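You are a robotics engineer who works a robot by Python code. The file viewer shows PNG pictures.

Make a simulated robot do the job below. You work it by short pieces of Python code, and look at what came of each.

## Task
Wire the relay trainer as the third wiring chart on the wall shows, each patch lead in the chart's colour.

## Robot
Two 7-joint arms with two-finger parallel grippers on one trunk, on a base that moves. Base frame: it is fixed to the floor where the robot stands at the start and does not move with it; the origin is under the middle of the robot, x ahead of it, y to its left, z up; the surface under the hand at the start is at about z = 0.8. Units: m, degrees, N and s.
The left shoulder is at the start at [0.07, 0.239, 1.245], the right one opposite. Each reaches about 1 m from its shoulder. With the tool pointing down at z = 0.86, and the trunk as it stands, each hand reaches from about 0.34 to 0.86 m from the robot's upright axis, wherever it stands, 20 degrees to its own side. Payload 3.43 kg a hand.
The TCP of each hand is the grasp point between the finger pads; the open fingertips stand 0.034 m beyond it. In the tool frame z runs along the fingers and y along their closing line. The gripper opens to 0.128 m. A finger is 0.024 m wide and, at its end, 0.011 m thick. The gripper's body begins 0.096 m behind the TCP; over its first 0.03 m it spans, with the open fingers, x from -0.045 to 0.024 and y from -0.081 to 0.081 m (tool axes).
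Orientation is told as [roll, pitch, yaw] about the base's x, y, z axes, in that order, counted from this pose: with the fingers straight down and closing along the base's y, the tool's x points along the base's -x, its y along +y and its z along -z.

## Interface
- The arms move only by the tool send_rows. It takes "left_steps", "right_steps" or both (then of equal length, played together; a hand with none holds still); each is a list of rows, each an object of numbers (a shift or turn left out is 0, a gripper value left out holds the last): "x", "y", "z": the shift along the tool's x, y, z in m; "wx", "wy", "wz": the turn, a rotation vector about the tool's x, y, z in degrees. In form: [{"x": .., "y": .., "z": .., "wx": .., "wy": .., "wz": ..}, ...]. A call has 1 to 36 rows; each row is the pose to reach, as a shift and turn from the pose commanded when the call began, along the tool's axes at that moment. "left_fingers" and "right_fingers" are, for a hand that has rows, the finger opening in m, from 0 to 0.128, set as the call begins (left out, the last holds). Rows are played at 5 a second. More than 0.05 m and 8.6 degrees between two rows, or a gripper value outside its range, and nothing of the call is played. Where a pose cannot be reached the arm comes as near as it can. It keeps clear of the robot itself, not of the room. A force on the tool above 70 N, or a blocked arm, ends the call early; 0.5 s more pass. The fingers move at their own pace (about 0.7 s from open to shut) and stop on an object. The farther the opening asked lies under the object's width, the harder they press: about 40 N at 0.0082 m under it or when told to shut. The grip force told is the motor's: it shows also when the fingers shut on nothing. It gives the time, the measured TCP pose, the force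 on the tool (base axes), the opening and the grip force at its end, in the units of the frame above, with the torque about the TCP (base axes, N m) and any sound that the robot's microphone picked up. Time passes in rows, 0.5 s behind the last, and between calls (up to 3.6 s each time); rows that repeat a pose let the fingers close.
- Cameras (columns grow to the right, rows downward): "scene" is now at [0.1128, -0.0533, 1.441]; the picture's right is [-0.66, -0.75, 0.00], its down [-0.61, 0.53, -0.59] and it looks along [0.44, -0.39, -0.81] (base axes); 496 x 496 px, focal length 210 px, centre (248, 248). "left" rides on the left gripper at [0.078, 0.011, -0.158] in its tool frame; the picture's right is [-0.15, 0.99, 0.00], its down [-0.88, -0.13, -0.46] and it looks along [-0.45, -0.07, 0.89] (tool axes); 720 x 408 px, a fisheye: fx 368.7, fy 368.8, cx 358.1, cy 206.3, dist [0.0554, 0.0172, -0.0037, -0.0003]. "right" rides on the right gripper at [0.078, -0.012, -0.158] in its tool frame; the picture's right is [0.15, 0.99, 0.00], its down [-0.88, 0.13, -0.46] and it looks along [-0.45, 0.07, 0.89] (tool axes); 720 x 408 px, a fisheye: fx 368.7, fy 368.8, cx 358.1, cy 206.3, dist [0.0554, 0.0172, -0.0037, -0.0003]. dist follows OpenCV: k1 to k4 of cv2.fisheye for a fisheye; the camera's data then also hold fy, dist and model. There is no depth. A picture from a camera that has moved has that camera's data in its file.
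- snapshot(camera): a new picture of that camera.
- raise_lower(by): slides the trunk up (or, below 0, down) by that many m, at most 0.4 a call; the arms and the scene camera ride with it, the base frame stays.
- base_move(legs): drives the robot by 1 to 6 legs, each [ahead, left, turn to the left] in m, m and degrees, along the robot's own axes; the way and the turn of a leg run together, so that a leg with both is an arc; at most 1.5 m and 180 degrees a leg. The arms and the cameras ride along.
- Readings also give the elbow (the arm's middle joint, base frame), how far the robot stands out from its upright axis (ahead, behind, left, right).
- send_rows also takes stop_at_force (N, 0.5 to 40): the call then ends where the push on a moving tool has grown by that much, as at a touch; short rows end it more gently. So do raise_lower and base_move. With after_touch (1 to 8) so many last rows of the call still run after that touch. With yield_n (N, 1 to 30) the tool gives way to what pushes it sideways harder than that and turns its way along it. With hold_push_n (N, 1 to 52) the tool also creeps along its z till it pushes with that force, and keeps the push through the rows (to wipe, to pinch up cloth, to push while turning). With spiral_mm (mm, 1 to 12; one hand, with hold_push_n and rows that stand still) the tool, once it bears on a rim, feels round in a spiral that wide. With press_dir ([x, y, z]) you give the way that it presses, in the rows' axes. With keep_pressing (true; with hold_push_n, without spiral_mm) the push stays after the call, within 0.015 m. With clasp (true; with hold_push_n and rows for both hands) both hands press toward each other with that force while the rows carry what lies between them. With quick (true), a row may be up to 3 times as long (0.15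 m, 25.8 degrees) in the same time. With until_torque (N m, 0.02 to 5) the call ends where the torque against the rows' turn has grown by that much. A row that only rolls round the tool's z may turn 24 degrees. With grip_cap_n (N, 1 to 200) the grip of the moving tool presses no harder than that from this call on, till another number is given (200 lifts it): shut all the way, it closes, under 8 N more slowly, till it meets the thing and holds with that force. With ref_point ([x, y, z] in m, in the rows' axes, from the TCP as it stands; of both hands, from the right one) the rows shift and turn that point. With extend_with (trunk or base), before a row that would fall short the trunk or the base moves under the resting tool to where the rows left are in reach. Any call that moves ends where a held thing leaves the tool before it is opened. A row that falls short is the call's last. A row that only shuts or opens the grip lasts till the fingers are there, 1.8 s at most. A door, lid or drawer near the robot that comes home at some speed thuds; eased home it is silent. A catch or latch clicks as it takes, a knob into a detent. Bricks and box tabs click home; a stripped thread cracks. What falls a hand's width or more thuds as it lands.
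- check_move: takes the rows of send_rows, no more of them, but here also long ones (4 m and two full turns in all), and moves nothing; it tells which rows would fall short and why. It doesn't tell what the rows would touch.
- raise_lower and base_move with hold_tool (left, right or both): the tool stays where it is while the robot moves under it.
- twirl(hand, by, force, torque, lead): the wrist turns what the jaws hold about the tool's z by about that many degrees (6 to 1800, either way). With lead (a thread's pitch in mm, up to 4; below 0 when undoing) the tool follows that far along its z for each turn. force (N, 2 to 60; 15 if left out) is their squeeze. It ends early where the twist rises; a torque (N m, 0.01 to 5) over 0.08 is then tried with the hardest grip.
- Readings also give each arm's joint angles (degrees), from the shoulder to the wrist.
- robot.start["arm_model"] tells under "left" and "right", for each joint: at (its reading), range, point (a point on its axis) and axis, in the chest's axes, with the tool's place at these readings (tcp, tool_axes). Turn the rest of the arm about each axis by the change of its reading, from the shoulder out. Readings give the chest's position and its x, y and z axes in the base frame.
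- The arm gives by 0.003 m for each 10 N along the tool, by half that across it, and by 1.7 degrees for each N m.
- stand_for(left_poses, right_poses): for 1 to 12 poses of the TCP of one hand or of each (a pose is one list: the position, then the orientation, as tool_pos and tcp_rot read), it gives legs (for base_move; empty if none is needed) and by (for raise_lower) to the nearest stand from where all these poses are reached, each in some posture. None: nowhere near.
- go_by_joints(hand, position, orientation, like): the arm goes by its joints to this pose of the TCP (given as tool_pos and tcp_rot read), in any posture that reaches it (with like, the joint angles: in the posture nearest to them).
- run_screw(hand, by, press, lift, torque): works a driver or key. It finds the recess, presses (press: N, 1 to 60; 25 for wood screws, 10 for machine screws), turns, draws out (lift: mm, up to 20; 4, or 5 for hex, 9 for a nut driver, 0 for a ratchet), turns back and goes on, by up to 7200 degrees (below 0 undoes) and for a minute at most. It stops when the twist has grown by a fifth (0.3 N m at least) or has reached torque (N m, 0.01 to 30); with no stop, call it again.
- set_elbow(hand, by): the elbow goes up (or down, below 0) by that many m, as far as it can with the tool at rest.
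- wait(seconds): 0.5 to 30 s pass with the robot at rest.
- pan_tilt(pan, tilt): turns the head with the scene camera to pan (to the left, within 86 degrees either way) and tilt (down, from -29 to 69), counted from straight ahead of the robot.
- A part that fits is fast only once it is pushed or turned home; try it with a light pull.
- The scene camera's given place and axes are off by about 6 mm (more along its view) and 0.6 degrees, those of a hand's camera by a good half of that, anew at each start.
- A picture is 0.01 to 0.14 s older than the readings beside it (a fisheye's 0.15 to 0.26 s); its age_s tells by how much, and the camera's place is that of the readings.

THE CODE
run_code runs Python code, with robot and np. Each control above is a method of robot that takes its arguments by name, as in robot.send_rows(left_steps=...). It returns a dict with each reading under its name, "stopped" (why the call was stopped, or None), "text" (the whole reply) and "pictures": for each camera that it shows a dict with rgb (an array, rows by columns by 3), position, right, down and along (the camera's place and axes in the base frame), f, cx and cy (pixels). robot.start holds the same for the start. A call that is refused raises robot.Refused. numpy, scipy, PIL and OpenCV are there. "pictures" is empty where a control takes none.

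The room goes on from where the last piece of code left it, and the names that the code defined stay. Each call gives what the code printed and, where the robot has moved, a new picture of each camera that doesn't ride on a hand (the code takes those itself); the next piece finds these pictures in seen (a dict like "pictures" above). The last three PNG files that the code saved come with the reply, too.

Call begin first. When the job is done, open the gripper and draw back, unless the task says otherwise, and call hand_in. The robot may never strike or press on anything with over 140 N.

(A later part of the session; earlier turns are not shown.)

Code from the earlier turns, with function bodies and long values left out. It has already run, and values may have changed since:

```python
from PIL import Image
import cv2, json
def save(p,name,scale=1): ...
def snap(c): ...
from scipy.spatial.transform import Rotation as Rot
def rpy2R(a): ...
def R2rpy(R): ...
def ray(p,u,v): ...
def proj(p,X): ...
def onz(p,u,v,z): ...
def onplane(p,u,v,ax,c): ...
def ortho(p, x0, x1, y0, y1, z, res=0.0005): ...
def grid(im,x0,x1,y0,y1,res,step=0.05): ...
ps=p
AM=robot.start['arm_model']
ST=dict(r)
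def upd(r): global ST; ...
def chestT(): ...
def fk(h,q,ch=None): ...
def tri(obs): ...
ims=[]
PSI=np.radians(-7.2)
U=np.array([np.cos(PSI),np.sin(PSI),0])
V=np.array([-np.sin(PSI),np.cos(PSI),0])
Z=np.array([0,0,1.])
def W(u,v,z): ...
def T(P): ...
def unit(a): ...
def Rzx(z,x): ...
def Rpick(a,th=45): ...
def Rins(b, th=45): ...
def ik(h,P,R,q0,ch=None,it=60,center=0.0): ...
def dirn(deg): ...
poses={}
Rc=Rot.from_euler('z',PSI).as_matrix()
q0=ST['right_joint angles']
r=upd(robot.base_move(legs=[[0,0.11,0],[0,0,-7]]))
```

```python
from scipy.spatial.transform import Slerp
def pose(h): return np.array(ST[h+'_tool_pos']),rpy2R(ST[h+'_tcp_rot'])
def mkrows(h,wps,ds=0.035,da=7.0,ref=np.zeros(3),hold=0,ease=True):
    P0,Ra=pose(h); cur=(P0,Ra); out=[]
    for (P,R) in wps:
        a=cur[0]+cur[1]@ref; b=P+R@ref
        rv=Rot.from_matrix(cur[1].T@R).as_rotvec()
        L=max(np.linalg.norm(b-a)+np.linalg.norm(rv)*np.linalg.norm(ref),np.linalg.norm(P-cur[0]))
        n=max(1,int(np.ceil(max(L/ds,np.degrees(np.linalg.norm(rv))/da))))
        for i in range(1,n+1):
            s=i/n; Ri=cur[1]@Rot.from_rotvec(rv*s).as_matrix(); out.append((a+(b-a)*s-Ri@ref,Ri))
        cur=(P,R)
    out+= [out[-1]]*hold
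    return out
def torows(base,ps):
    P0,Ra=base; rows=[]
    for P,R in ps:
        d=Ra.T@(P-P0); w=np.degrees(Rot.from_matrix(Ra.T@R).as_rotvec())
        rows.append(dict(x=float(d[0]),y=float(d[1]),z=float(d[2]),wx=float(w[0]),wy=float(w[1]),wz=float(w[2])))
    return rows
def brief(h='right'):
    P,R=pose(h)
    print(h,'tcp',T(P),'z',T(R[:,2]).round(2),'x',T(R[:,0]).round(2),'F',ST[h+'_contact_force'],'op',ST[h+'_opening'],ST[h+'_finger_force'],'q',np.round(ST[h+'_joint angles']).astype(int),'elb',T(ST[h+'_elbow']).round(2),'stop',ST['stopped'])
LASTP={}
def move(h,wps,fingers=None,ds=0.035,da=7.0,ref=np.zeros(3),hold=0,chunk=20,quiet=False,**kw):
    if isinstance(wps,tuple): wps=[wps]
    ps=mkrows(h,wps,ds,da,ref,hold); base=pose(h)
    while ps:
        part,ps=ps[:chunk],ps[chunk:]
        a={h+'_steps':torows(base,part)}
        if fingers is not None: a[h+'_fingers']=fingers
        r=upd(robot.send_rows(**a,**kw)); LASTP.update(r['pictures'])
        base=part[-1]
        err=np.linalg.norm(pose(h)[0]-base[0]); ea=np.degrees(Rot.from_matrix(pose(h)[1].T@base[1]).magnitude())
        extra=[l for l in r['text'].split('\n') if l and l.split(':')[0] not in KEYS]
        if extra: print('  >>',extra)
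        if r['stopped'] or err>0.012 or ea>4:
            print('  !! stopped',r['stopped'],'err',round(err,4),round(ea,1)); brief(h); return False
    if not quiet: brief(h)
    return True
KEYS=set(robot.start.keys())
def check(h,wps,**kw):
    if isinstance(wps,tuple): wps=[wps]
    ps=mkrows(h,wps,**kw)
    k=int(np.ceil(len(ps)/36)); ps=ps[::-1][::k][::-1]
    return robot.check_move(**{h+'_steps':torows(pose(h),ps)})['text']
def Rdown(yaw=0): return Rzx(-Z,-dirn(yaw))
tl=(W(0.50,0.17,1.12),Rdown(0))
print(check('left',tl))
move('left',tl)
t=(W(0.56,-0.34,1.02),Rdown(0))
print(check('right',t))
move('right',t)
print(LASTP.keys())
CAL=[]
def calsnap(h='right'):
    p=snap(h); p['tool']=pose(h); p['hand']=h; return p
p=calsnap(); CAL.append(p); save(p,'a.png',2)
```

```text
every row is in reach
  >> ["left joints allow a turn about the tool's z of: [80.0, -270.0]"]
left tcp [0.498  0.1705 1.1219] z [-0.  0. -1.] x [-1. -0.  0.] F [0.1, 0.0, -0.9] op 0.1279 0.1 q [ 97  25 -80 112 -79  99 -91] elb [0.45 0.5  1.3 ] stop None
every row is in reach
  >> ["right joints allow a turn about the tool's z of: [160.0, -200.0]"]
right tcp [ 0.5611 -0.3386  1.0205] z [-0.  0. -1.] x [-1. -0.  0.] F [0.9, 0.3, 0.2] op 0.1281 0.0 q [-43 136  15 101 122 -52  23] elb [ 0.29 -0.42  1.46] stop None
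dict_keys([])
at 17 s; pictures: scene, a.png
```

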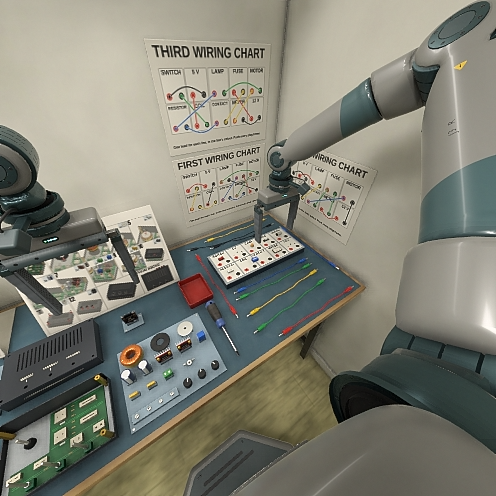

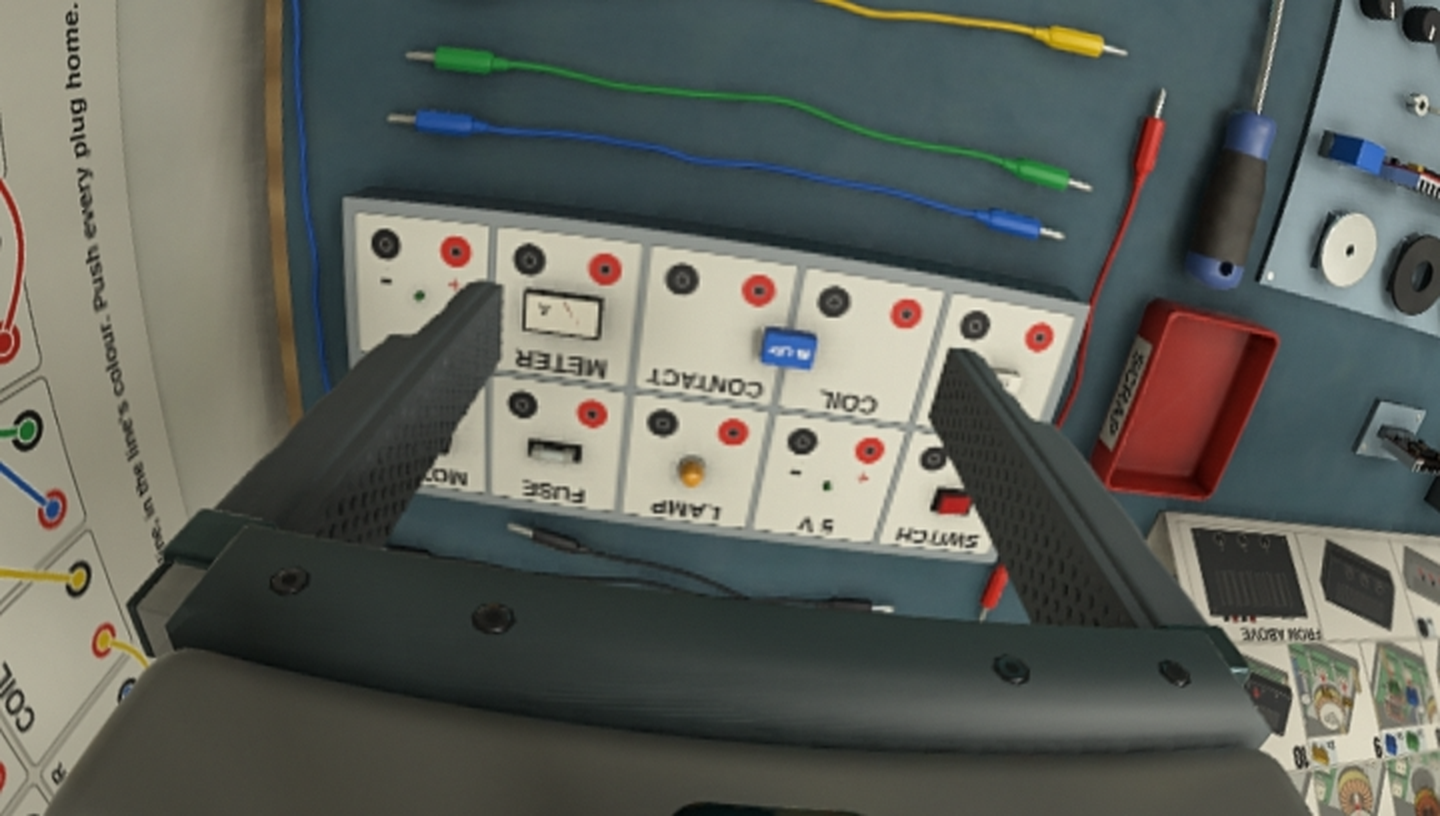

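```python
KEYS|={"left joints allow a turn about the tool's z of","right joints allow a turn about the tool's z of"}
move('right',(W(0.56,-0.18,1.0),Rdown(0)))
r=upd(robot.raise_lower(by=0.08,hold_tool='right')); brief(); print(ST['chest position'])
r=upd(robot.set_elbow(hand='right',by=-0.3)); brief(); print(r['text'])
p=calsnap(); CAL.append(p); save(p,'a.png',1)
```

```text
right tcp [ 0.5602 -0.1814  0.9985] z [ 0.01 -0.01 -1.  ] x [-1.   -0.   -0.01] F [-0.1, -0.2, -0.5] op 0.1281 0.0 q [-54 142  34 110 110 -53  52] elb [ 0.35 -0.38  1.43] stop None
right tcp [ 0.5605 -0.181   0.9982] z [ 0.   -0.01 -1.  ] x [-1. -0.  0.] F [-0.6, 1.2, 0.4] op 0.1281 0.0 q [-63 144  33 108 103 -46  56] elb [ 0.39 -0.36  1.46] stop None
[0.0045, 0.1089, 1.3237]
right tcp [ 0.5607 -0.1817  0.9984] z [ 0.   -0.01 -1.  ] x [-1. -0.  0.] F [-1.7, 0.6, -0.6] op 0.1281 0.0 q [-66 141  38 108  99 -52  57] elb [ 0.38 -0.39  1.44] stop None
time_s: 21.4
left_tool_pos: [0.5152, 0.1076, 1.2014]
left_tcp_rot: [0.2, 0.1, -7.1]
left_contact_force: [0.6, 0.1, -0.2]
left_wrist_torque: [-0.01, 0.0, 0.01]
left_opening: 0.1279
left_finger_force: 0.0
left_joint angles: [97.4, 25.1, -80.6, 112.5, -79.0, 98.9, -91.2]
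left_elbow: [0.5146, 0.4409, 1.3799]
right_tool_pos: [0.5335, -0.2505, 0.9984]
right_tcp_rot: [-0.3, 0.0, -7.1]
right_contact_force: [-1.7, 0.6, -0.6]
right_wrist_torque: [-0.02, 0.02, 0.0]
right_opening: 0.1281
right_finger_force: 0.0
right_joint angles: [-65.9, 140.9, 38.5, 107.9, 99.0, -51.5, 57.2]
right_elbow: [0.3313, -0.4319, 1.4437]
right hand out of reach, approached as far as the arm can: row 1
trunk travel left (down, up): [-0.805, 0.135]
robot x, y, heading: [-0.0015, 0.1117, -7.4]
stands out: [0.632, 0.299, 0.459, 0.583]
chest position: [0.0053, 0.1092, 1.3252]
chest axes: [[0.9923, -0.1238, -0.0044], [0.1238, 0.9923, 0.0011], [0.0042, -0.0017, 1.0]]
head pan, tilt: [-32.9, 42.0]
at 21 s; pictures: scene, a.png
```

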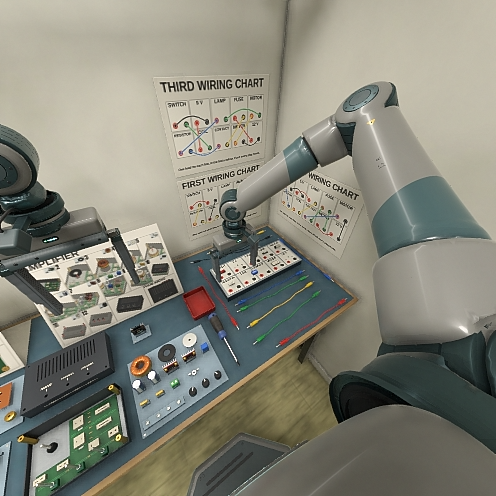

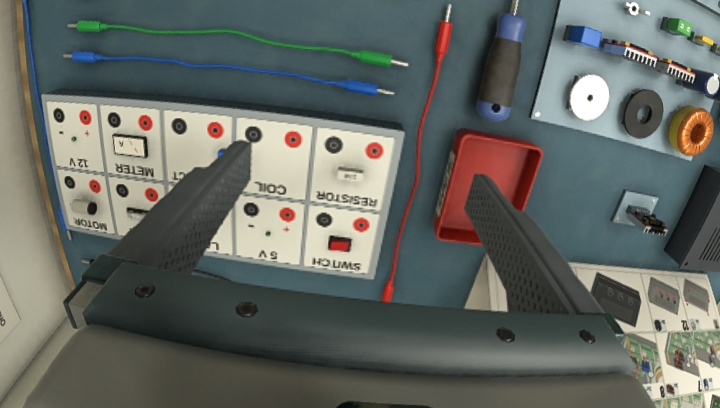

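```python
move('right',(W(0.52,-0.22,1.13),Rdown(0)))
upd(robot.base_move(legs=[[0,0.16,0]])); brief(); print(ST['robot x, y, heading'])
P,R=W(0.5,-0.12,1.13),Rins(U,60)
for seed in ([30,45,-45,110,40,-70,30],[50,50,-70,100,60,-70,30]):
    q,e,m=ik('right',P,R,seed); print(q.round(),e,m,T(fk('right',q)[2][3]))
q,e,m=ik('right',P,R,[30,45,-45,110,40,-70,30])
q0=np.array(ST['right_joint angles'])
for s in np.linspace(0,1,9):
    p_,r_,pts,_=fk('right',q0+(q-q0)*s); print(round(s,2),T(p_).round(2),T(pts[3]).round(2),T(pts[5]).round(2))
brief('left')
```

```text
right tcp [ 0.5178 -0.2172  1.1296] z [ 0.   -0.01 -1.  ] x [-1. -0.  0.] F [0.7, -0.4, -0.3] op 0.1281 0.1 q [-48 131  39 116 108 -64  52] elb [ 0.29 -0.44  1.51] stop None
right tcp [ 0.5159 -0.0589  1.1305] z [ 0. -0. -1.] x [-1.  0. -0.] F [0.5, -0.2, -0.5] op 0.1281 0.0 q [-48 131  39 116 108 -65  51] elb [ 0.29 -0.28  1.51] stop None
[0.0199, 0.2677, -6.9]
[ 38.  69. -25. 136.  64. -94.  51.] 2.7991129915990187e-05 8.130854472691567 [ 0.1825 -0.3638  1.2112]
[ 61.  77. -55. 136.  65. -82.  57.] 9.234854063688139e-05 8.127428866425788 [ 0.1725 -0.3803  1.2818]
0.0 [ 0.51 -0.06  1.13] [ 0.3  -0.28  1.5 ] [ 0.51 -0.06  1.37]
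0.12 [ 0.5  -0.13  1.16] [ 0.23 -0.32  1.51] [ 0.48 -0.12  1.39]
0.25 [ 0.47 -0.19  1.17] [ 0.17 -0.35  1.49] [ 0.44 -0.16  1.4 ]
0.38 [ 0.45 -0.23  1.16] [ 0.13 -0.37  1.45] [ 0.41 -0.2   1.39]
0.5 [ 0.44 -0.24  1.15] [ 0.1  -0.39  1.4 ] [ 0.39 -0.21  1.38]
0.62 [ 0.44 -0.23  1.13] [ 0.09 -0.4   1.34] [ 0.37 -0.21  1.36]
0.75 [ 0.45 -0.21  1.12] [ 0.1  -0.39  1.29] [ 0.37 -0.19  1.34]
0.88 [ 0.47 -0.17  1.12] [ 0.13 -0.38  1.24] [ 0.37 -0.16  1.33]
1.0 [ 0.5  -0.12  1.13] [ 0.18 -0.36  1.21] [ 0.38 -0.12  1.33]
left tcp [0.4968 0.3316 1.2027] z [ 0.  0. -1.] x [-1. -0. -0.] F [1.5, 0.5, -1.3] op 0.1279 0.1 q [ 98  25 -80 112 -79  99 -91] elb [0.45 0.67 1.38] stop None
at 26 s; pictures: scene
```

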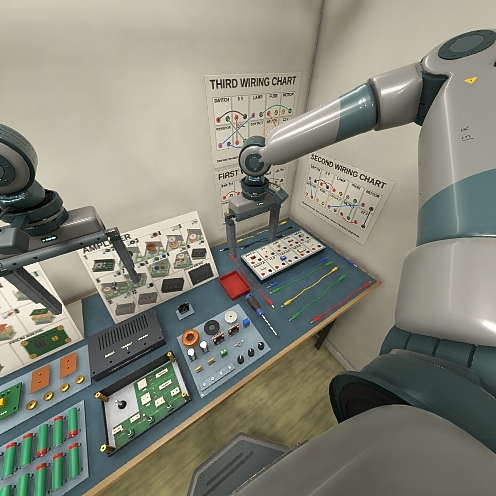

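```python
P,R=W(0.6,-0.18,1.08),Rins(U,55)
q,e,m=ik('right',P,R,[30,45,-45,110,40,-70,30]); print(q.round(),e,m,T(fk('right',q)[2][3]))
r=upd(robot.go_by_joints(hand='right',position=[float(x) for x in P],orientation=[float(x) for x in R2rpy(R)],like=[float(x) for x in q])); brief()
print([l for l in r['text'].split('\n') if l and l.split(':')[0] not in KEYS])
p=calsnap(); save(p,'a.png',1)
```

```text
[ 35.  67. -29. 117.  55. -78.  37.] 4.0406861912421496e-07 26.875429198513288 [ 0.1877 -0.3553  1.1894]
right tcp [ 0.5989 -0.1804  1.0808] z [ 0.57  0.   -0.82] x [-0.82  0.   -0.57] F [0.5, 1.1, -0.8] op 0.1281 0.1 q [ 35  67 -28 118  56 -78  38] elb [ 0.18 -0.35  1.19] stop None
[]
at 31 s; pictures: scene, a.png
```

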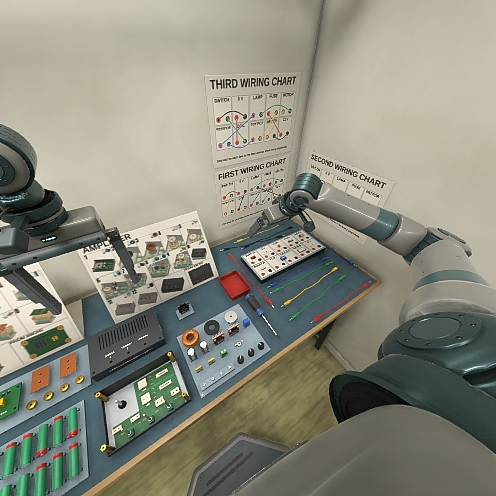

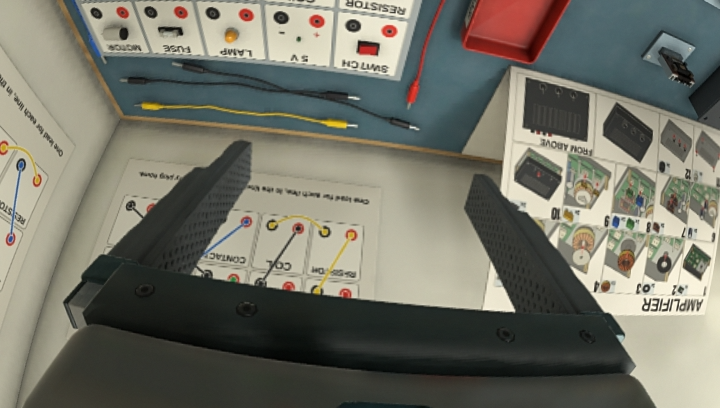

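```python
def onU(p,u,v,c):
    d=ray(p,u,v); o=np.array(p['position']); return o+d*(c-o@U)/(d@U)
print('lamp bracket',T(onU(ps,260,95,0.92)),T(onU(ps,305,40,0.92)))
print('chart',T(onU(ps,210,195,0.92)),T(onU(ps,308,265,0.92)))
t=(W(0.70,-0.32,1.36),Rins(U,10))
print(check('right',t))
move('right',t)
p=calsnap(); pchart=p
Image.fromarray(p['rgb'][::-1,::-1]).resize((1440,816),Image.LANCZOS).save('a.png')
```

```text
lamp bracket [ 0.92   -0.3152  1.816 ] [ 0.92   -0.475   1.9955]
chart [ 0.92   -0.1317  1.4891] [ 0.92   -0.5565  1.1806]
every row is in reach
right tcp [ 0.7008 -0.3194  1.3607] z [ 0.98  0.01 -0.18] x [-0.18 -0.   -0.98] F [0.5, -0.5, -0.1] op 0.1281 0.1 q [ 41  71 -13 101  56 -44  20] elb [ 0.17 -0.37  1.23] stop None
at 34 s; pictures: scene, a.png
```

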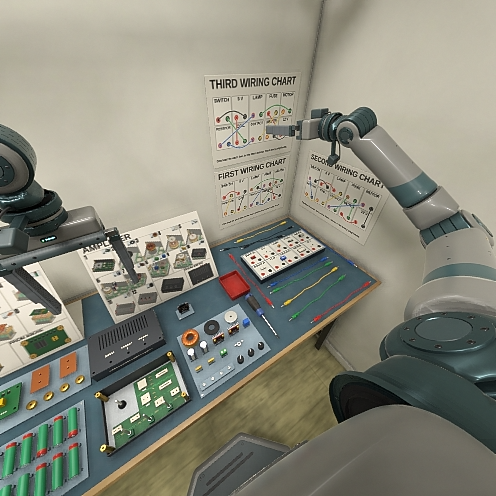

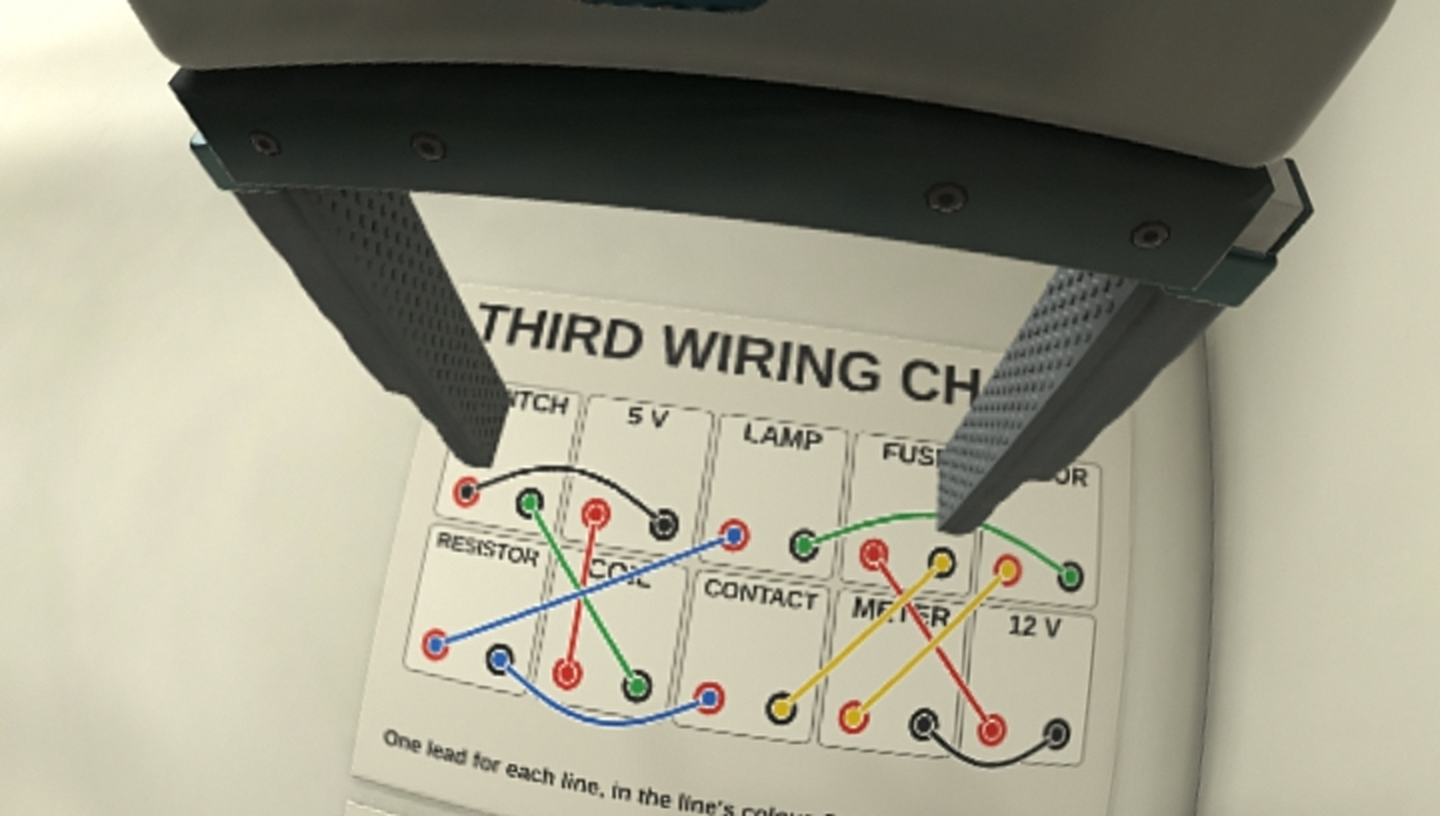

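```python
CHART=[('black','T0','T3'),('green','T1','B3'),('red','T2','B2'),('blue','T4','B0'),('blue','B1','B4'),('green','T5','T9'),('red','T6','B8'),('yellow','T7','B5'),('yellow','T8','B6'),('black','B7','B9')]
move('right',(W(0.58,-0.2,1.05),Rins(U,55)))
upd(robot.set_elbow(hand='right',by=-0.1)); brief()
upd(robot.base_move(legs=[[0.03,-0.125,0]])); brief(); print(ST['robot x, y, heading'],ST['stands out'])
ims=[]
for t in [(W(0.54,-0.33,0.92),Rins(U,45)),(W(0.60,-0.33,0.97),Rins(U,75)),(W(0.64,-0.30,0.97),Rzx(-Z,V))]:
    c=check('right',t); print(c)
    if c!='every row is in reach': break
    if not move('right',t,hold=2): break
    print(ST['stands out'])
    p=calsnap(); CAL.append(p); ims.append(p['rgb'])
Image.fromarray(np.vstack(ims)).save('a.png')
```

```text
right tcp [ 0.5831 -0.1981  1.0501] z [ 0.58 -0.   -0.82] x [-0.82  0.   -0.58] F [-0.1, 0.4, 0.0] op 0.1281 0.0 q [ 26  70 -25 119  54 -72  38] elb [ 0.16 -0.36  1.19] stop None
right tcp [ 0.5824 -0.2     1.0494] z [ 0.58 -0.   -0.82] x [-0.82  0.   -0.58] F [0.0, 0.5, -0.2] op 0.1281 0.1 q [ 18  55  -4 118  49 -87  25] elb [ 0.16 -0.32  1.09] stop None
right tcp [ 0.6116 -0.3241  1.0505] z [ 0.58 -0.   -0.82] x [-0.82  0.   -0.58] F [-0.9, 0.7, 0.8] op 0.1281 0.2 q [ 18  55  -4 119  49 -87  25] elb [ 0.19 -0.44  1.09] stop None
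[0.0326, 0.1418, -6.9] [0.625, 0.299, 0.462, 0.675]
every row is in reach
  >> ['left_mean force: [-0.02, -0.16, 0.26]', 'right_mean force: [-0.24, -0.08, 0.23]']
right tcp [ 0.5384 -0.3293  0.9184] z [ 0.7  -0.   -0.71] x [-0.71  0.   -0.7 ] F [0.1, 0.2, 0.2] op 0.1281 0.0 q [-15  48   7 122  34 -60  22] elb [ 0.05 -0.42  1.04] stop None
[0.568, 0.299, 0.461, 0.644]
every row is in reach
  >> ['left_mean force: [-0.11, 0.2, 0.4]', 'right_mean force: [0.02, -0.21, -0.23]']
right tcp [ 0.6013 -0.3302  0.9719] z [ 0.26  0.   -0.97] x [-0.97 -0.   -0.26] F [0.9, -0.5, 0.4] op 0.1281 0.1 q [ 25  52 -14 105  53 -98  21] elb [ 0.23 -0.43  1.09] stop None
[0.606, 0.299, 0.46, 0.658]
every row is in reach
  >> ['left_mean force: [-0.28, -0.17, -0.1]', 'right_mean force: [-0.02, 0.27, 0.1]']
right tcp [ 0.6398 -0.3016  0.9699] z [ 0. -0. -1.] x [0.01 1.   0.  ] F [0.5, -0.6, 0.5] op 0.1281 0.1 q [  47   49  -38   89   62 -104  114] elb [ 0.32 -0.4   1.14] stop None
[0.705, 0.299, 0.461, 0.637]
at 48 s; pictures: scene, a.png
```

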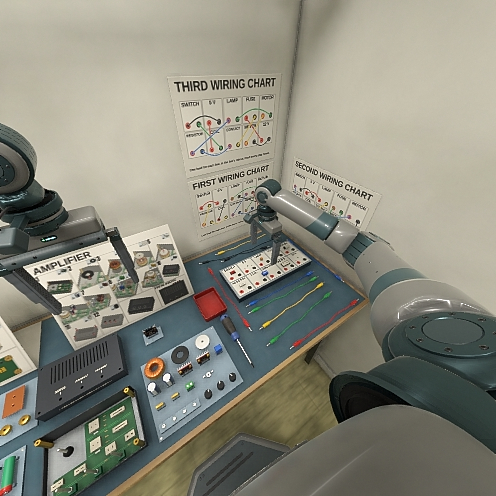

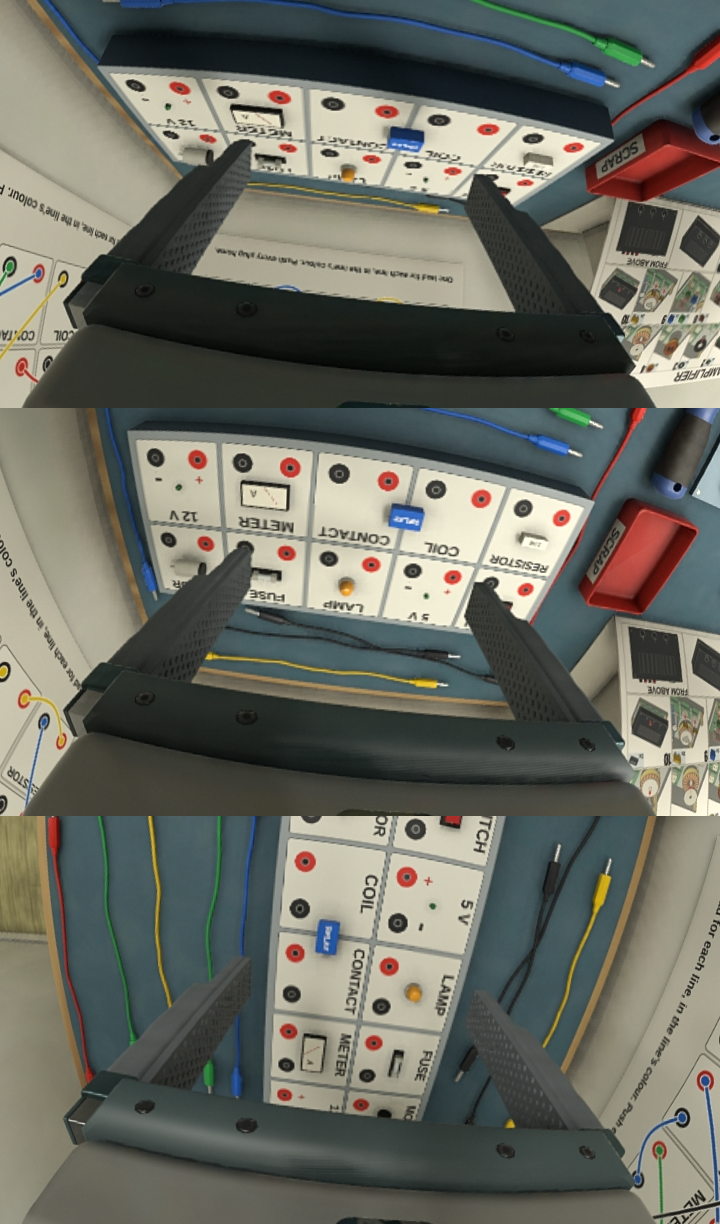

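```python
KEYS|={'left_mean force','right_mean force'}
ims=[]
for ts in [[(W(0.62,-0.29,0.93),Rpick(V))],[(W(0.60,-0.33,0.97),Rins(U,60)),(W(0.63,-0.38,0.93),Rpick(-V))],[(W(0.47,-0.46,0.93),Rpick(-V))]]:
    c=check('right',ts); print(c)
    if c!='every row is in reach': break
    if not move('right',ts,hold=2): break
    print(ST['stands out'])
    p=calsnap(); CAL.append(p); ims.append(p['rgb'])
Image.fromarray(np.vstack(ims)).save('a.png')
```

```text
every row is in reach
right tcp [ 0.6188 -0.2908  0.9296] z [-0.    0.71 -0.71] x [-0.    0.71  0.71] F [0.2, 0.1, 0.6] op 0.1281 0.1 q [ 35  47 -20  66  95 -97  90] elb [ 0.28 -0.4   1.09] stop None
[0.686, 0.299, 0.461, 0.658]
every row is in reach
right tcp [ 0.6324 -0.3806  0.9299] z [-0.   -0.71 -0.71] x [-0.   -0.71  0.71] F [0.5, -0.5, -0.7] op 0.1281 0.1 q [  58   48  -74   88   34 -109  -54] elb [ 0.35 -0.39  1.16] stop None
[0.697, 0.299, 0.461, 0.621]
every row is in reach
right tcp [ 0.471  -0.4589  0.929 ] z [ 0.   -0.71 -0.71] x [ 0.   -0.71  0.71] F [-0.1, 0.7, -0.3] op 0.1281 0.1 q [  46   71  -73  113   34 -105  -46] elb [ 0.22 -0.49  1.21] stop None
[0.569, 0.299, 0.461, 0.713]
at 59 s; pictures: scene, a.png
```

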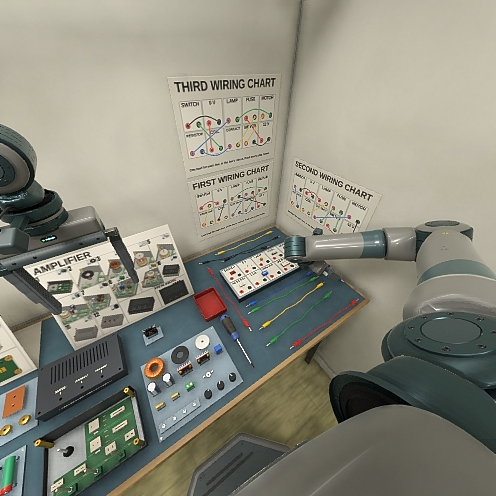

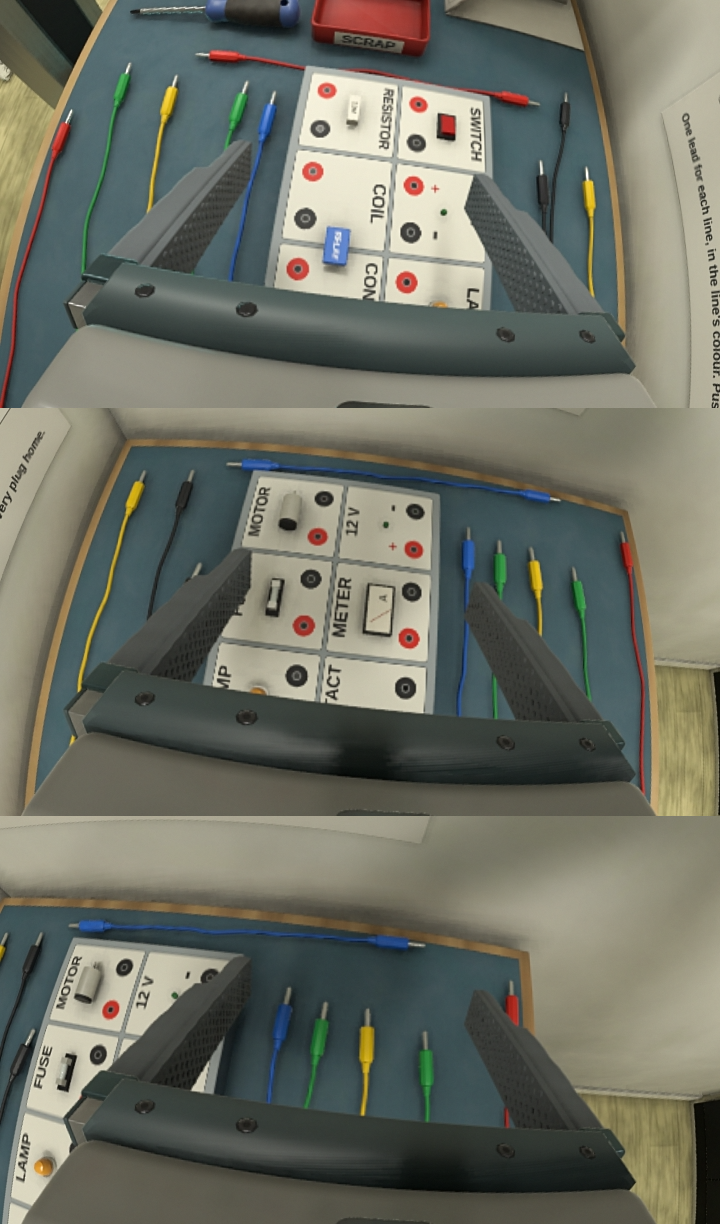

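```python
from scipy.optimize import least_squares
def orthoT(p,u0,u1,v0,v1,z,res=0.0005):
    us=u1-res*np.arange(int(round((u1-u0)/res))); vs=v1-res*np.arange(int(round((v1-v0)/res)))
    Vv,Uu=np.meshgrid(vs,us); P=Uu[...,None]*U+Vv[...,None]*V+z*Z
    uv=proj(p,P).astype(np.float32)
    return cv2.remap(p['rgb'],uv[...,0],uv[...,1],cv2.INTER_CUBIC)
NAMES=['T%d'%i for i in range(10)]+['B%d'%i for i in range(10)]
def sockmodel(g):
    u0,v0,z,pitch,row,ang=g[:6]
    out={}
    for n in NAMES:
        i=int(n[1]); a=row*(n[0]=='T'); b=-pitch*i
        out[n]=W(u0+a*np.cos(ang)-b*np.sin(ang),v0+a*np.sin(ang)+b*np.cos(ang),z)
    return out
G=np.array([0.588,-0.161,0.829,0.0382,0.08,0.0])
def ringdet(p,X,red,R=0.018,res=0.0003):
    t=T(X); uv=proj(p,X)
    if not(8<uv[0]<712 and 8<uv[1]<330): return None
    im=orthoT(p,t[0]-R,t[0]+R,t[1]-R,t[1]+R,t[2],res).astype(float)
    bg=np.percentile(im[...,1],80)
    m=(im[...,1]<0.62*bg).astype(np.uint8)
    cs,_=cv2.findContours(m,cv2.RETR_EXTERNAL,cv2.CHAIN_APPROX_NONE)
    for c in cs:
        A=cv2.contourArea(c)*res**2; (cx,cy),rr=cv2.minEnclosingCircle(c)
        if 0.00012<A<0.00028 and A/(np.pi*(rr*res)**2)>0.8:
            M=cv2.moments(c); cx,cy=M['m10']/M['m00'],M['m01']/M['m00']
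            Y=W(t[0]+R-cy*res,t[1]+R-cx*res,t[2]); return proj(p,Y),np.sqrt(A/np.pi)
    return None
OBS=[]
S=sockmodel(G)
for k,p in enumerate(CAL):
    l=[]
    for n in NAMES:
        d=ringdet(p,S[n],int(n[1])%2==0)
        if d is not None: OBS.append((k,n,d[0])); l.append((n,round(d[1],4)))
    print(k,len(l),[a for a,b in l],np.mean([b for a,b in l]) if l else 0)
def corr(p,c):
    q=dict(p); A=np.column_stack([p['right'],p['down'],p['along']])
    q['position']=np.array(p['position'])+A@c[:3]; A=A@Rot.from_rotvec(c[3:6]).as_matrix()
    q['right'],q['down'],q['along']=A.T
    if len(c)>6: q['f']=p['f']*(1+c[6]); q['fy']=p.get('fy',p['f'])*(1+c[6])
    return q
def resid(x):
    S=sockmodel(x[:6]); cs=[corr(p,x[6:]) for p in CAL]
    return np.concatenate([proj(cs[k],S[n])-uv for k,n,uv in OBS])
for nx in (6,7):
    sol=least_squares(resid,np.r_[G,np.zeros(nx)],loss='soft_l1',f_scale=0.5,x_scale=0.001)
    e=resid(sol.x).reshape(-1,2); print(sol.x[:6].round(5),sol.x[6:].round(5),'rms',np.sqrt((e**2).mean()))
    for k in range(len(CAL)):
        ee=e[[o[0]==k for o in OBS]]
        if len(ee): print('  ',k,ee.mean(0).round(2),ee.std(0).round(2))
```

```text
0 16 ['T2', 'T3', 'T4', 'T5', 'T6', 'T7', 'B0', 'B1', 'B2', 'B3', 'B4', 'B5', 'B6', 'B7', 'B8', 'B9'] 0.00795625
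1 17 ['T0', 'T1', 'T2', 'T3', 'T6', 'T7', 'T8', 'T9', 'B0', 'B1', 'B2', 'B4', 'B5', 'B6', 'B7', 'B8', 'B9'] 0.00793529411764706
2 17 ['T0', 'T2', 'T3', 'T4', 'T5', 'T6', 'T9', 'B0', 'B1', 'B2', 'B3', 'B4', 'B5', 'B6', 'B7', 'B8', 'B9'] 0.008035294117647059
3 18 ['T0', 'T2', 'T3', 'T4', 'T5', 'T6', 'T8', 'T9', 'B0', 'B1', 'B2', 'B3', 'B4', 'B5', 'B6', 'B7', 'B8', 'B9'] 0.007983333333333334
4 14 ['T2', 'T3', 'T4', 'T5', 'T6', 'T7', 'T8', 'B2', 'B3', 'B4', 'B5', 'B6', 'B7', 'B8'] 0.007957142857142859
5 10 ['T0', 'T1', 'T2', 'T3', 'T4', 'B0', 'B1', 'B2', 'B3', 'B4'] 0.00796
6 10 ['T5', 'T6', 'T7', 'T8', 'T9', 'B5', 'B6', 'B7', 'B8', 'B9'] 0.00806
7 3 ['T7', 'T8', 'T9'] 0.007966666666666667
[ 0.5865 -0.1645  0.8346  0.0381  0.0795  0.0017] [-0.0022  0.0044 -0.0037  0.0125  0.0014 -0.002 ] rms 0.7794104582683243
   0 [ 0.21 -0.44] [0.26 0.1 ]
   1 [ 0.46 -0.17] [0.67 0.12]
   2 [-0.34  0.49] [0.23 0.55]
   3 [-0.05 -0.23] [0.48 0.18]
   4 [-0.01  1.34] [1.03 1.02]
   5 [0.64 0.06] [0.51 0.6 ]
   6 [-0.63  0.36] [0.6  0.72]
   7 [-1.93  0.9 ] [0.28 0.2 ]
[ 0.5864 -0.1648  0.8349  0.0381  0.0794  0.0023] [-0.0028  0.0044  0.0003  0.0124  0.0032 -0.0022 -0.0112] rms 0.7832763834412001
   0 [ 0.1  -0.37] [0.2  0.14]
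   1 [ 0.45 -0.15] [0.44 0.07]
   2 [-0.34  0.58] [0.25 0.63]
   3 [-0.04 -0.28] [0.44 0.23]
   4 [-0.04  1.32] [1.01 1.07]
   5 [0.68 0.02] [0.53 0.52]
   6 [-0.53  0.28] [0.54 0.67]
   7 [-2.49  0.88] [0.35 0.27]
at 59 s; pictures: none, as the robot has not moved
```

```python
OBS_all=list(OBS)
OBS=[o for o in OBS_all if o[0]>=2]
for nx in (6,7):
    sol=least_squares(resid,np.r_[G,np.zeros(nx)],loss='soft_l1',f_scale=0.5,x_scale=0.001)
    e=resid(sol.x).reshape(-1,2); print(sol.x[:6].round(5),sol.x[6:].round(5),'rms',np.sqrt((e**2).mean()))
    if nx==6: x6=sol.x.copy()
S=sockmodel(x6[:6])
for k,p in enumerate(CAL[:7]):
    oo=[o for o in OBS_all if o[0]==k]
    f=lambda c: np.concatenate([proj(corr(p,c),S[n])-uv for _,n,uv in oo])
    s=least_squares(f,x6[6:],x_scale=0.001); print(k,(s.x[:3]*1000).round(1),np.degrees(s.x[3:]).round(2),np.sqrt((s.fun**2).mean()).round(2))
    P,R=p['tool']; print('     nominal mount',(R.T@(p['position']-P)).round(4),(R.T@p['along']).round(4),(R.T@p['right']).round(4))
```

```text
[ 0.5853 -0.1632  0.8337  0.0384  0.0811  0.0032] [-0.0023 -0.0017 -0.007  -0.008   0.0017 -0.0043] rms 0.5757846263766022
[ 0.5853 -0.1631  0.8337  0.0384  0.0811  0.0031] [-0.0022 -0.0017 -0.0082 -0.008   0.0016 -0.0043  0.0037] rms 0.5758558981078895
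0 [-0.7 -1.9 -8. ] [-0.13 -0.09 -0.34] 0.05
     nominal mount [ 0.077  -0.013  -0.1578] [-0.4503  0.066   0.8905] [0.1465 0.9893 0.0008]
1 [ 1.6 -1.2 -8. ] [-0.1  -0.09 -0.25] 0.07
     nominal mount [ 0.0785 -0.0116 -0.1581] [-0.453   0.0671  0.8891] [0.1474 0.9891 0.0005]
2 [-1.7 -0.9 -7.6] [-0.37 -0.04 -0.19] 0.11
     nominal mount [ 0.0773 -0.0134 -0.1585] [-0.4516  0.0676  0.8896] [ 0.1459  0.9893 -0.001 ]
3 [-0.9 -2.8 -7. ] [-0.57 -0.13 -0.2 ] 0.08
     nominal mount [ 0.0778 -0.012  -0.1577] [-0.4504  0.067   0.8903] [ 0.1461  0.9893 -0.0004]
4 [-2.7 -0.6 -7.1] [-0.3   0.24 -0.95] 0.04
     nominal mount [ 0.078  -0.0122 -0.1582] [-0.4507  0.0686  0.89  ] [ 0.1463  0.9893 -0.0022]
5 [ 0.2 -4.9 -6.6] [-1.05 -0.34 -0.34] 0.06
     nominal mount [ 0.0769 -0.0107 -0.1586] [-0.4512  0.0648  0.8901] [0.1459 0.9893 0.002 ]
6 [ 0.8 -3.3 -6.4] [-0.76 -0.62  0.29] 0.05
     nominal mount [ 0.0762 -0.0106 -0.1603] [-0.4481  0.0657  0.8915] [0.1483 0.9889 0.0017]
at 59 s; pictures: none, as the robot has not moved
```

```python
G=x6[:6].copy(); CC=x6[6:].copy(); S=sockmodel(G)
move('right',(W(0.55,-0.3,1.0),Rins(U,50)),hold=1)
def fingers(o,h='right',n=4,**kw):
    r=upd(robot.send_rows(**{h+'_steps':[{'x':0.0}]*n,h+'_fingers':o},**kw)); return r
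move('right',(W(0.6,-0.25,1.12),Rins(dirn(25),10)),hold=2)
FP={}
for o in (0.128,0.03,0.0):
    fingers(o,n=6); FP[o]=calsnap(); FP[o]['op']=ST['right_opening']; print(ST['right_opening'])
Image.fromarray(FP[0.128]['rgb'][120:330,120:600]).resize((1440,630),Image.BICUBIC).save('a.png')
Image.fromarray(np.hstack([FP[0.03]['rgb'][120:330,240:480],FP[0.0]['rgb'][120:330,240:480]])).resize((1440,630),Image.BICUBIC).save('b.png')
```

```text
right tcp [ 0.5483 -0.3004  1.002 ] z [ 0.64  0.01 -0.77] x [-0.77  0.   -0.64] F [-0.5, -0.2, -1.3] op 0.1281 0.1 q [ 31  83 -52 130  36 -53  62] elb [ 0.14 -0.52  1.26] stop None
right tcp [ 0.5994 -0.2481  1.12  ] z [ 0.89  0.41 -0.18] x [-0.16 -0.08 -0.98] F [0.1, 0.8, -0.9] op 0.1281 0.0 q [ 15  86 -41 125 -47 -17 122] elb [ 0.12 -0.52  1.28] stop None
0.1281
0.0299
0.0
at 70 s; pictures: scene, a.png, b.png
```

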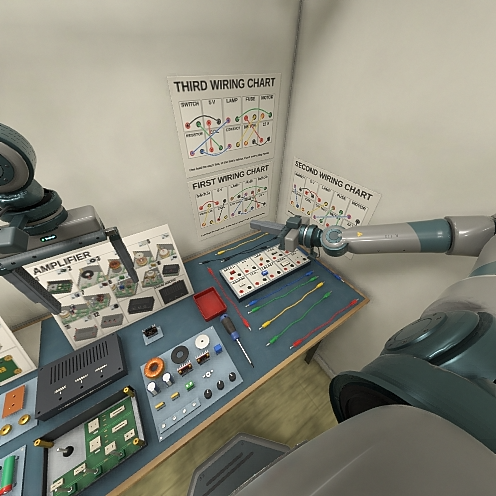

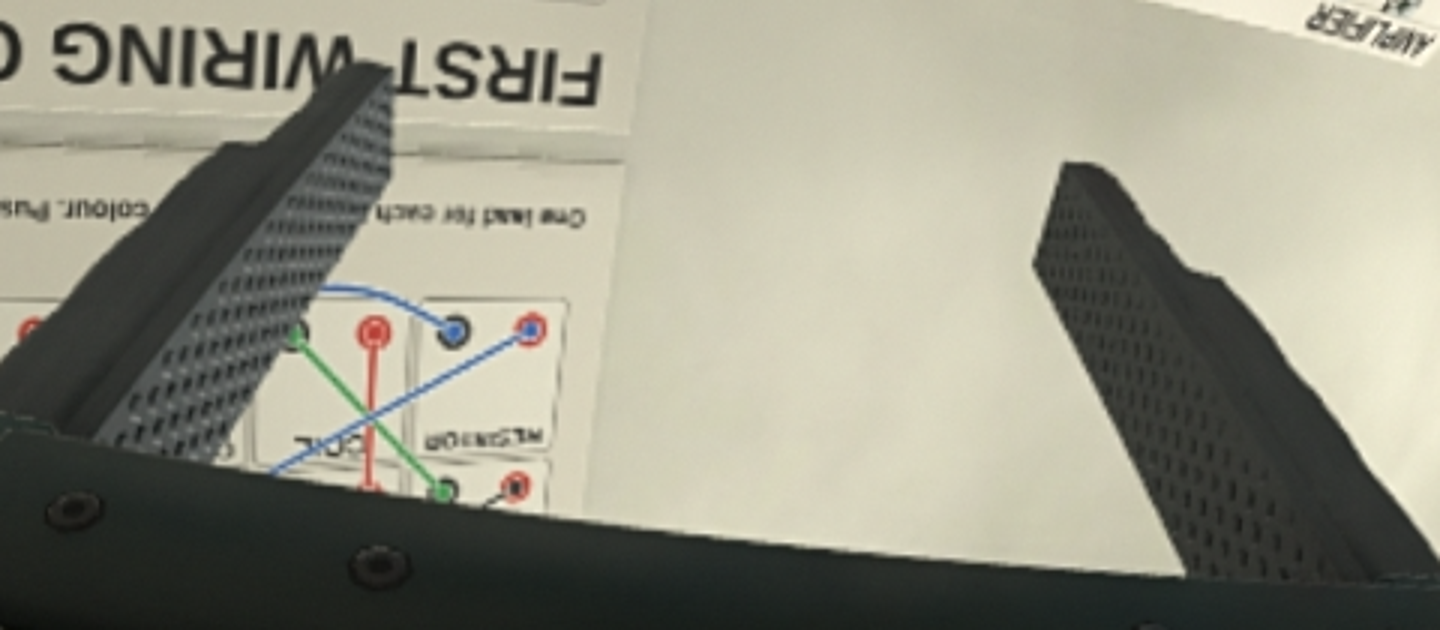

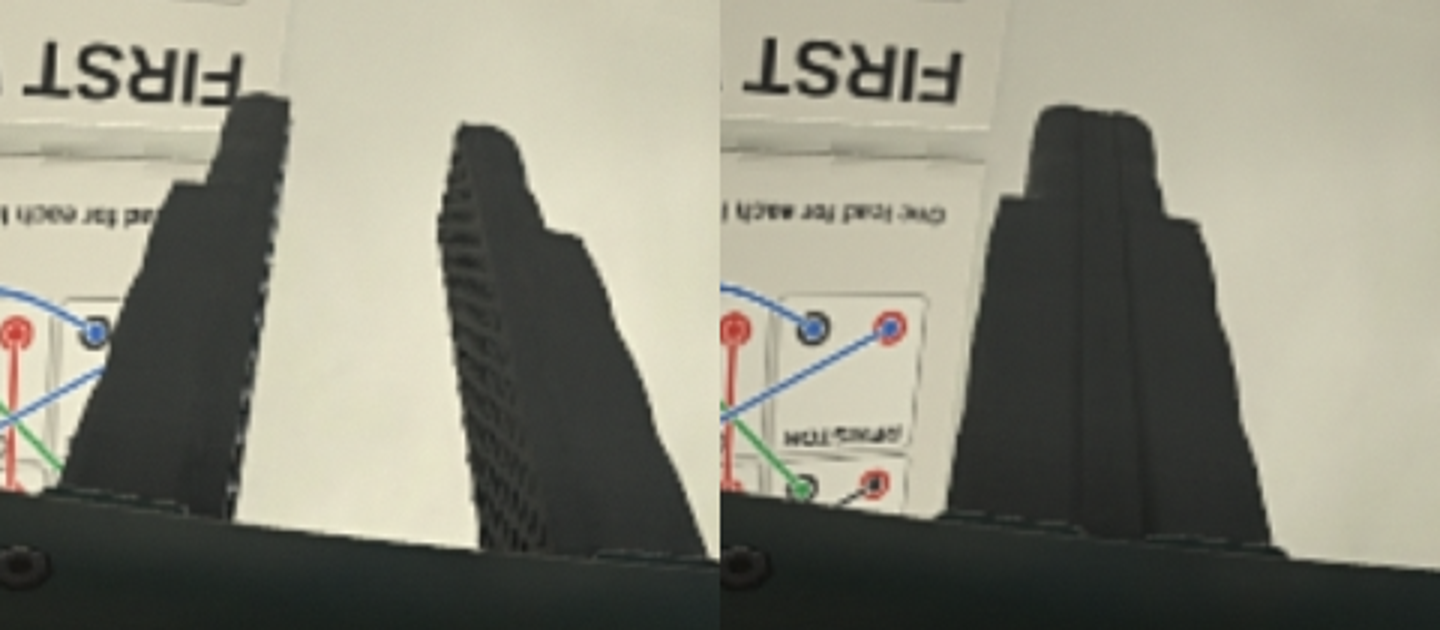

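```python
print(ST['stands out'])
upd(robot.base_move(legs=[[0,0.04,0]])); print(ST['robot x, y, heading'],T(ST['chest position'])); brief()
ms=[]
for p in CAL+[pchart]+list(FP.values()):
    P,R=p['tool']; ms.append(np.r_[R.T@(p['position']-P),R.T@p['right'],R.T@p['down'],R.T@p['along']])
m=np.mean(ms,0); print(m, np.std(ms,0))
A=np.column_stack([m[3:6],m[6:9],m[9:12]]); u_,_,vt=np.linalg.svd(A); A=u_@vt
CAMT0=dict(position=m[:3],right=A[:,0],down=A[:,1],along=A[:,2],**{k:p[k] for k in ['f','fy','cx','cy','dist','model']})
CAMT=corr(CAMT0,CC)
for nm,c in (('nominal',CAMT0),('corr',CAMT)):
    print(nm)
    for uv,y in [((250.3,142.7),-.064),((249.7,178.3),-.064),((474.3,173.7),.064),((464,208),.064),((392.7,161),.015),((336.3,152.7),-.015)]:
        print('  ',uv,onplane(c,*uv,1,y))
def pnp(p,names=None,show=False,c0=None):
    c=CC.copy() if c0 is None else c0
    for it in range(2):
        q=corr(p,c); oo=[]
        for n in (names or NAMES):
            d=ringdet(q,S[n],True)
            if d is not None: oo.append((n,d[0]))
        if len(oo)<2: return corr(p,CC),[],9
        f=lambda c: np.r_[np.concatenate([proj(corr(p,c),S[n])-uv for n,uv in oo])/0.15,(c-CC)/np.r_[[0.002]*3,[0.006]*3]]
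        s=least_squares(f,c,x_scale=0.001,loss='soft_l1',f_scale=1.5); c=s.x
    return corr(p,c),[n for n,_ in oo],float(np.sqrt((s.fun[:-6]**2).mean())*0.15)
CP=[pnp(p) for p in CAL]
print([(len(a[1]),round(a[2],2)) for a in CP])
CP=[a[0] for a in CP]
b=(0.28,0.93,-0.65,-0.05)
def gridT(im,b,res,step=0.05): return grid(im,b[0],b[1],b[2],b[3],res,step)
Image.fromarray(gridT(orthoT(CP[6],*b,0.8,0.0007),b,0.0007)).save('a.png')
Image.fromarray(gridT(orthoT(CP[5],*b,0.8,0.0007),b,0.0007)).save('b.png')
```

```text
[0.62, 0.299, 0.461, 0.743]
[0.0388, 0.1782, -7.4] [0.0206 0.1811 1.3217]
right tcp [ 0.6004 -0.2092  1.1192] z [ 0.9   0.41 -0.17] x [-0.15 -0.07 -0.99] F [-0.4, -0.7, 0.2] op 0.0 29.9 q [ 15  86 -41 125 -49 -17 124] elb [ 0.12 -0.48  1.28] stop None
[ 0.0779 -0.012  -0.1584  0.1465  0.9892  0.0001 -0.8804  0.1304 -0.456  -0.4511  0.0667  0.89  ] [0.001  0.001  0.0008 0.0009 0.0002 0.0019 0.0007 0.0012 0.0013 0.0013 0.0018 0.0007]
nominal
   (250.3, 142.7) [ 0.009  -0.064   0.0394]
   (249.7, 178.3) [-0.0138 -0.064   0.0405]
   (474.3, 173.7) [0.0126 0.064  0.0299]
   (464, 208) [-0.0096  0.064   0.0301]
   (392.7, 161) [0.0163 0.015  0.0191]
   (336.3, 152.7) [-0.0099 -0.015   0.0955]
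corr
   (250.3, 142.7) [ 0.0149 -0.064   0.0239]
   (249.7, 178.3) [-0.007  -0.064   0.0252]
   (474.3, 173.7) [0.0135 0.064  0.0301]
   (464, 208) [-0.0092  0.064   0.0298]
   (392.7, 161) [0.0135 0.015  0.0296]
   (336.3, 152.7) [ 0.0808 -0.015  -0.1597]
[(16, 0.05), (17, 0.07), (16, 0.11), (18, 0.08), (15, 0.05), (10, 0.07), (10, 0.06), (3, 0.03)]
at 72 s; pictures: scene, a.png, b.png
```

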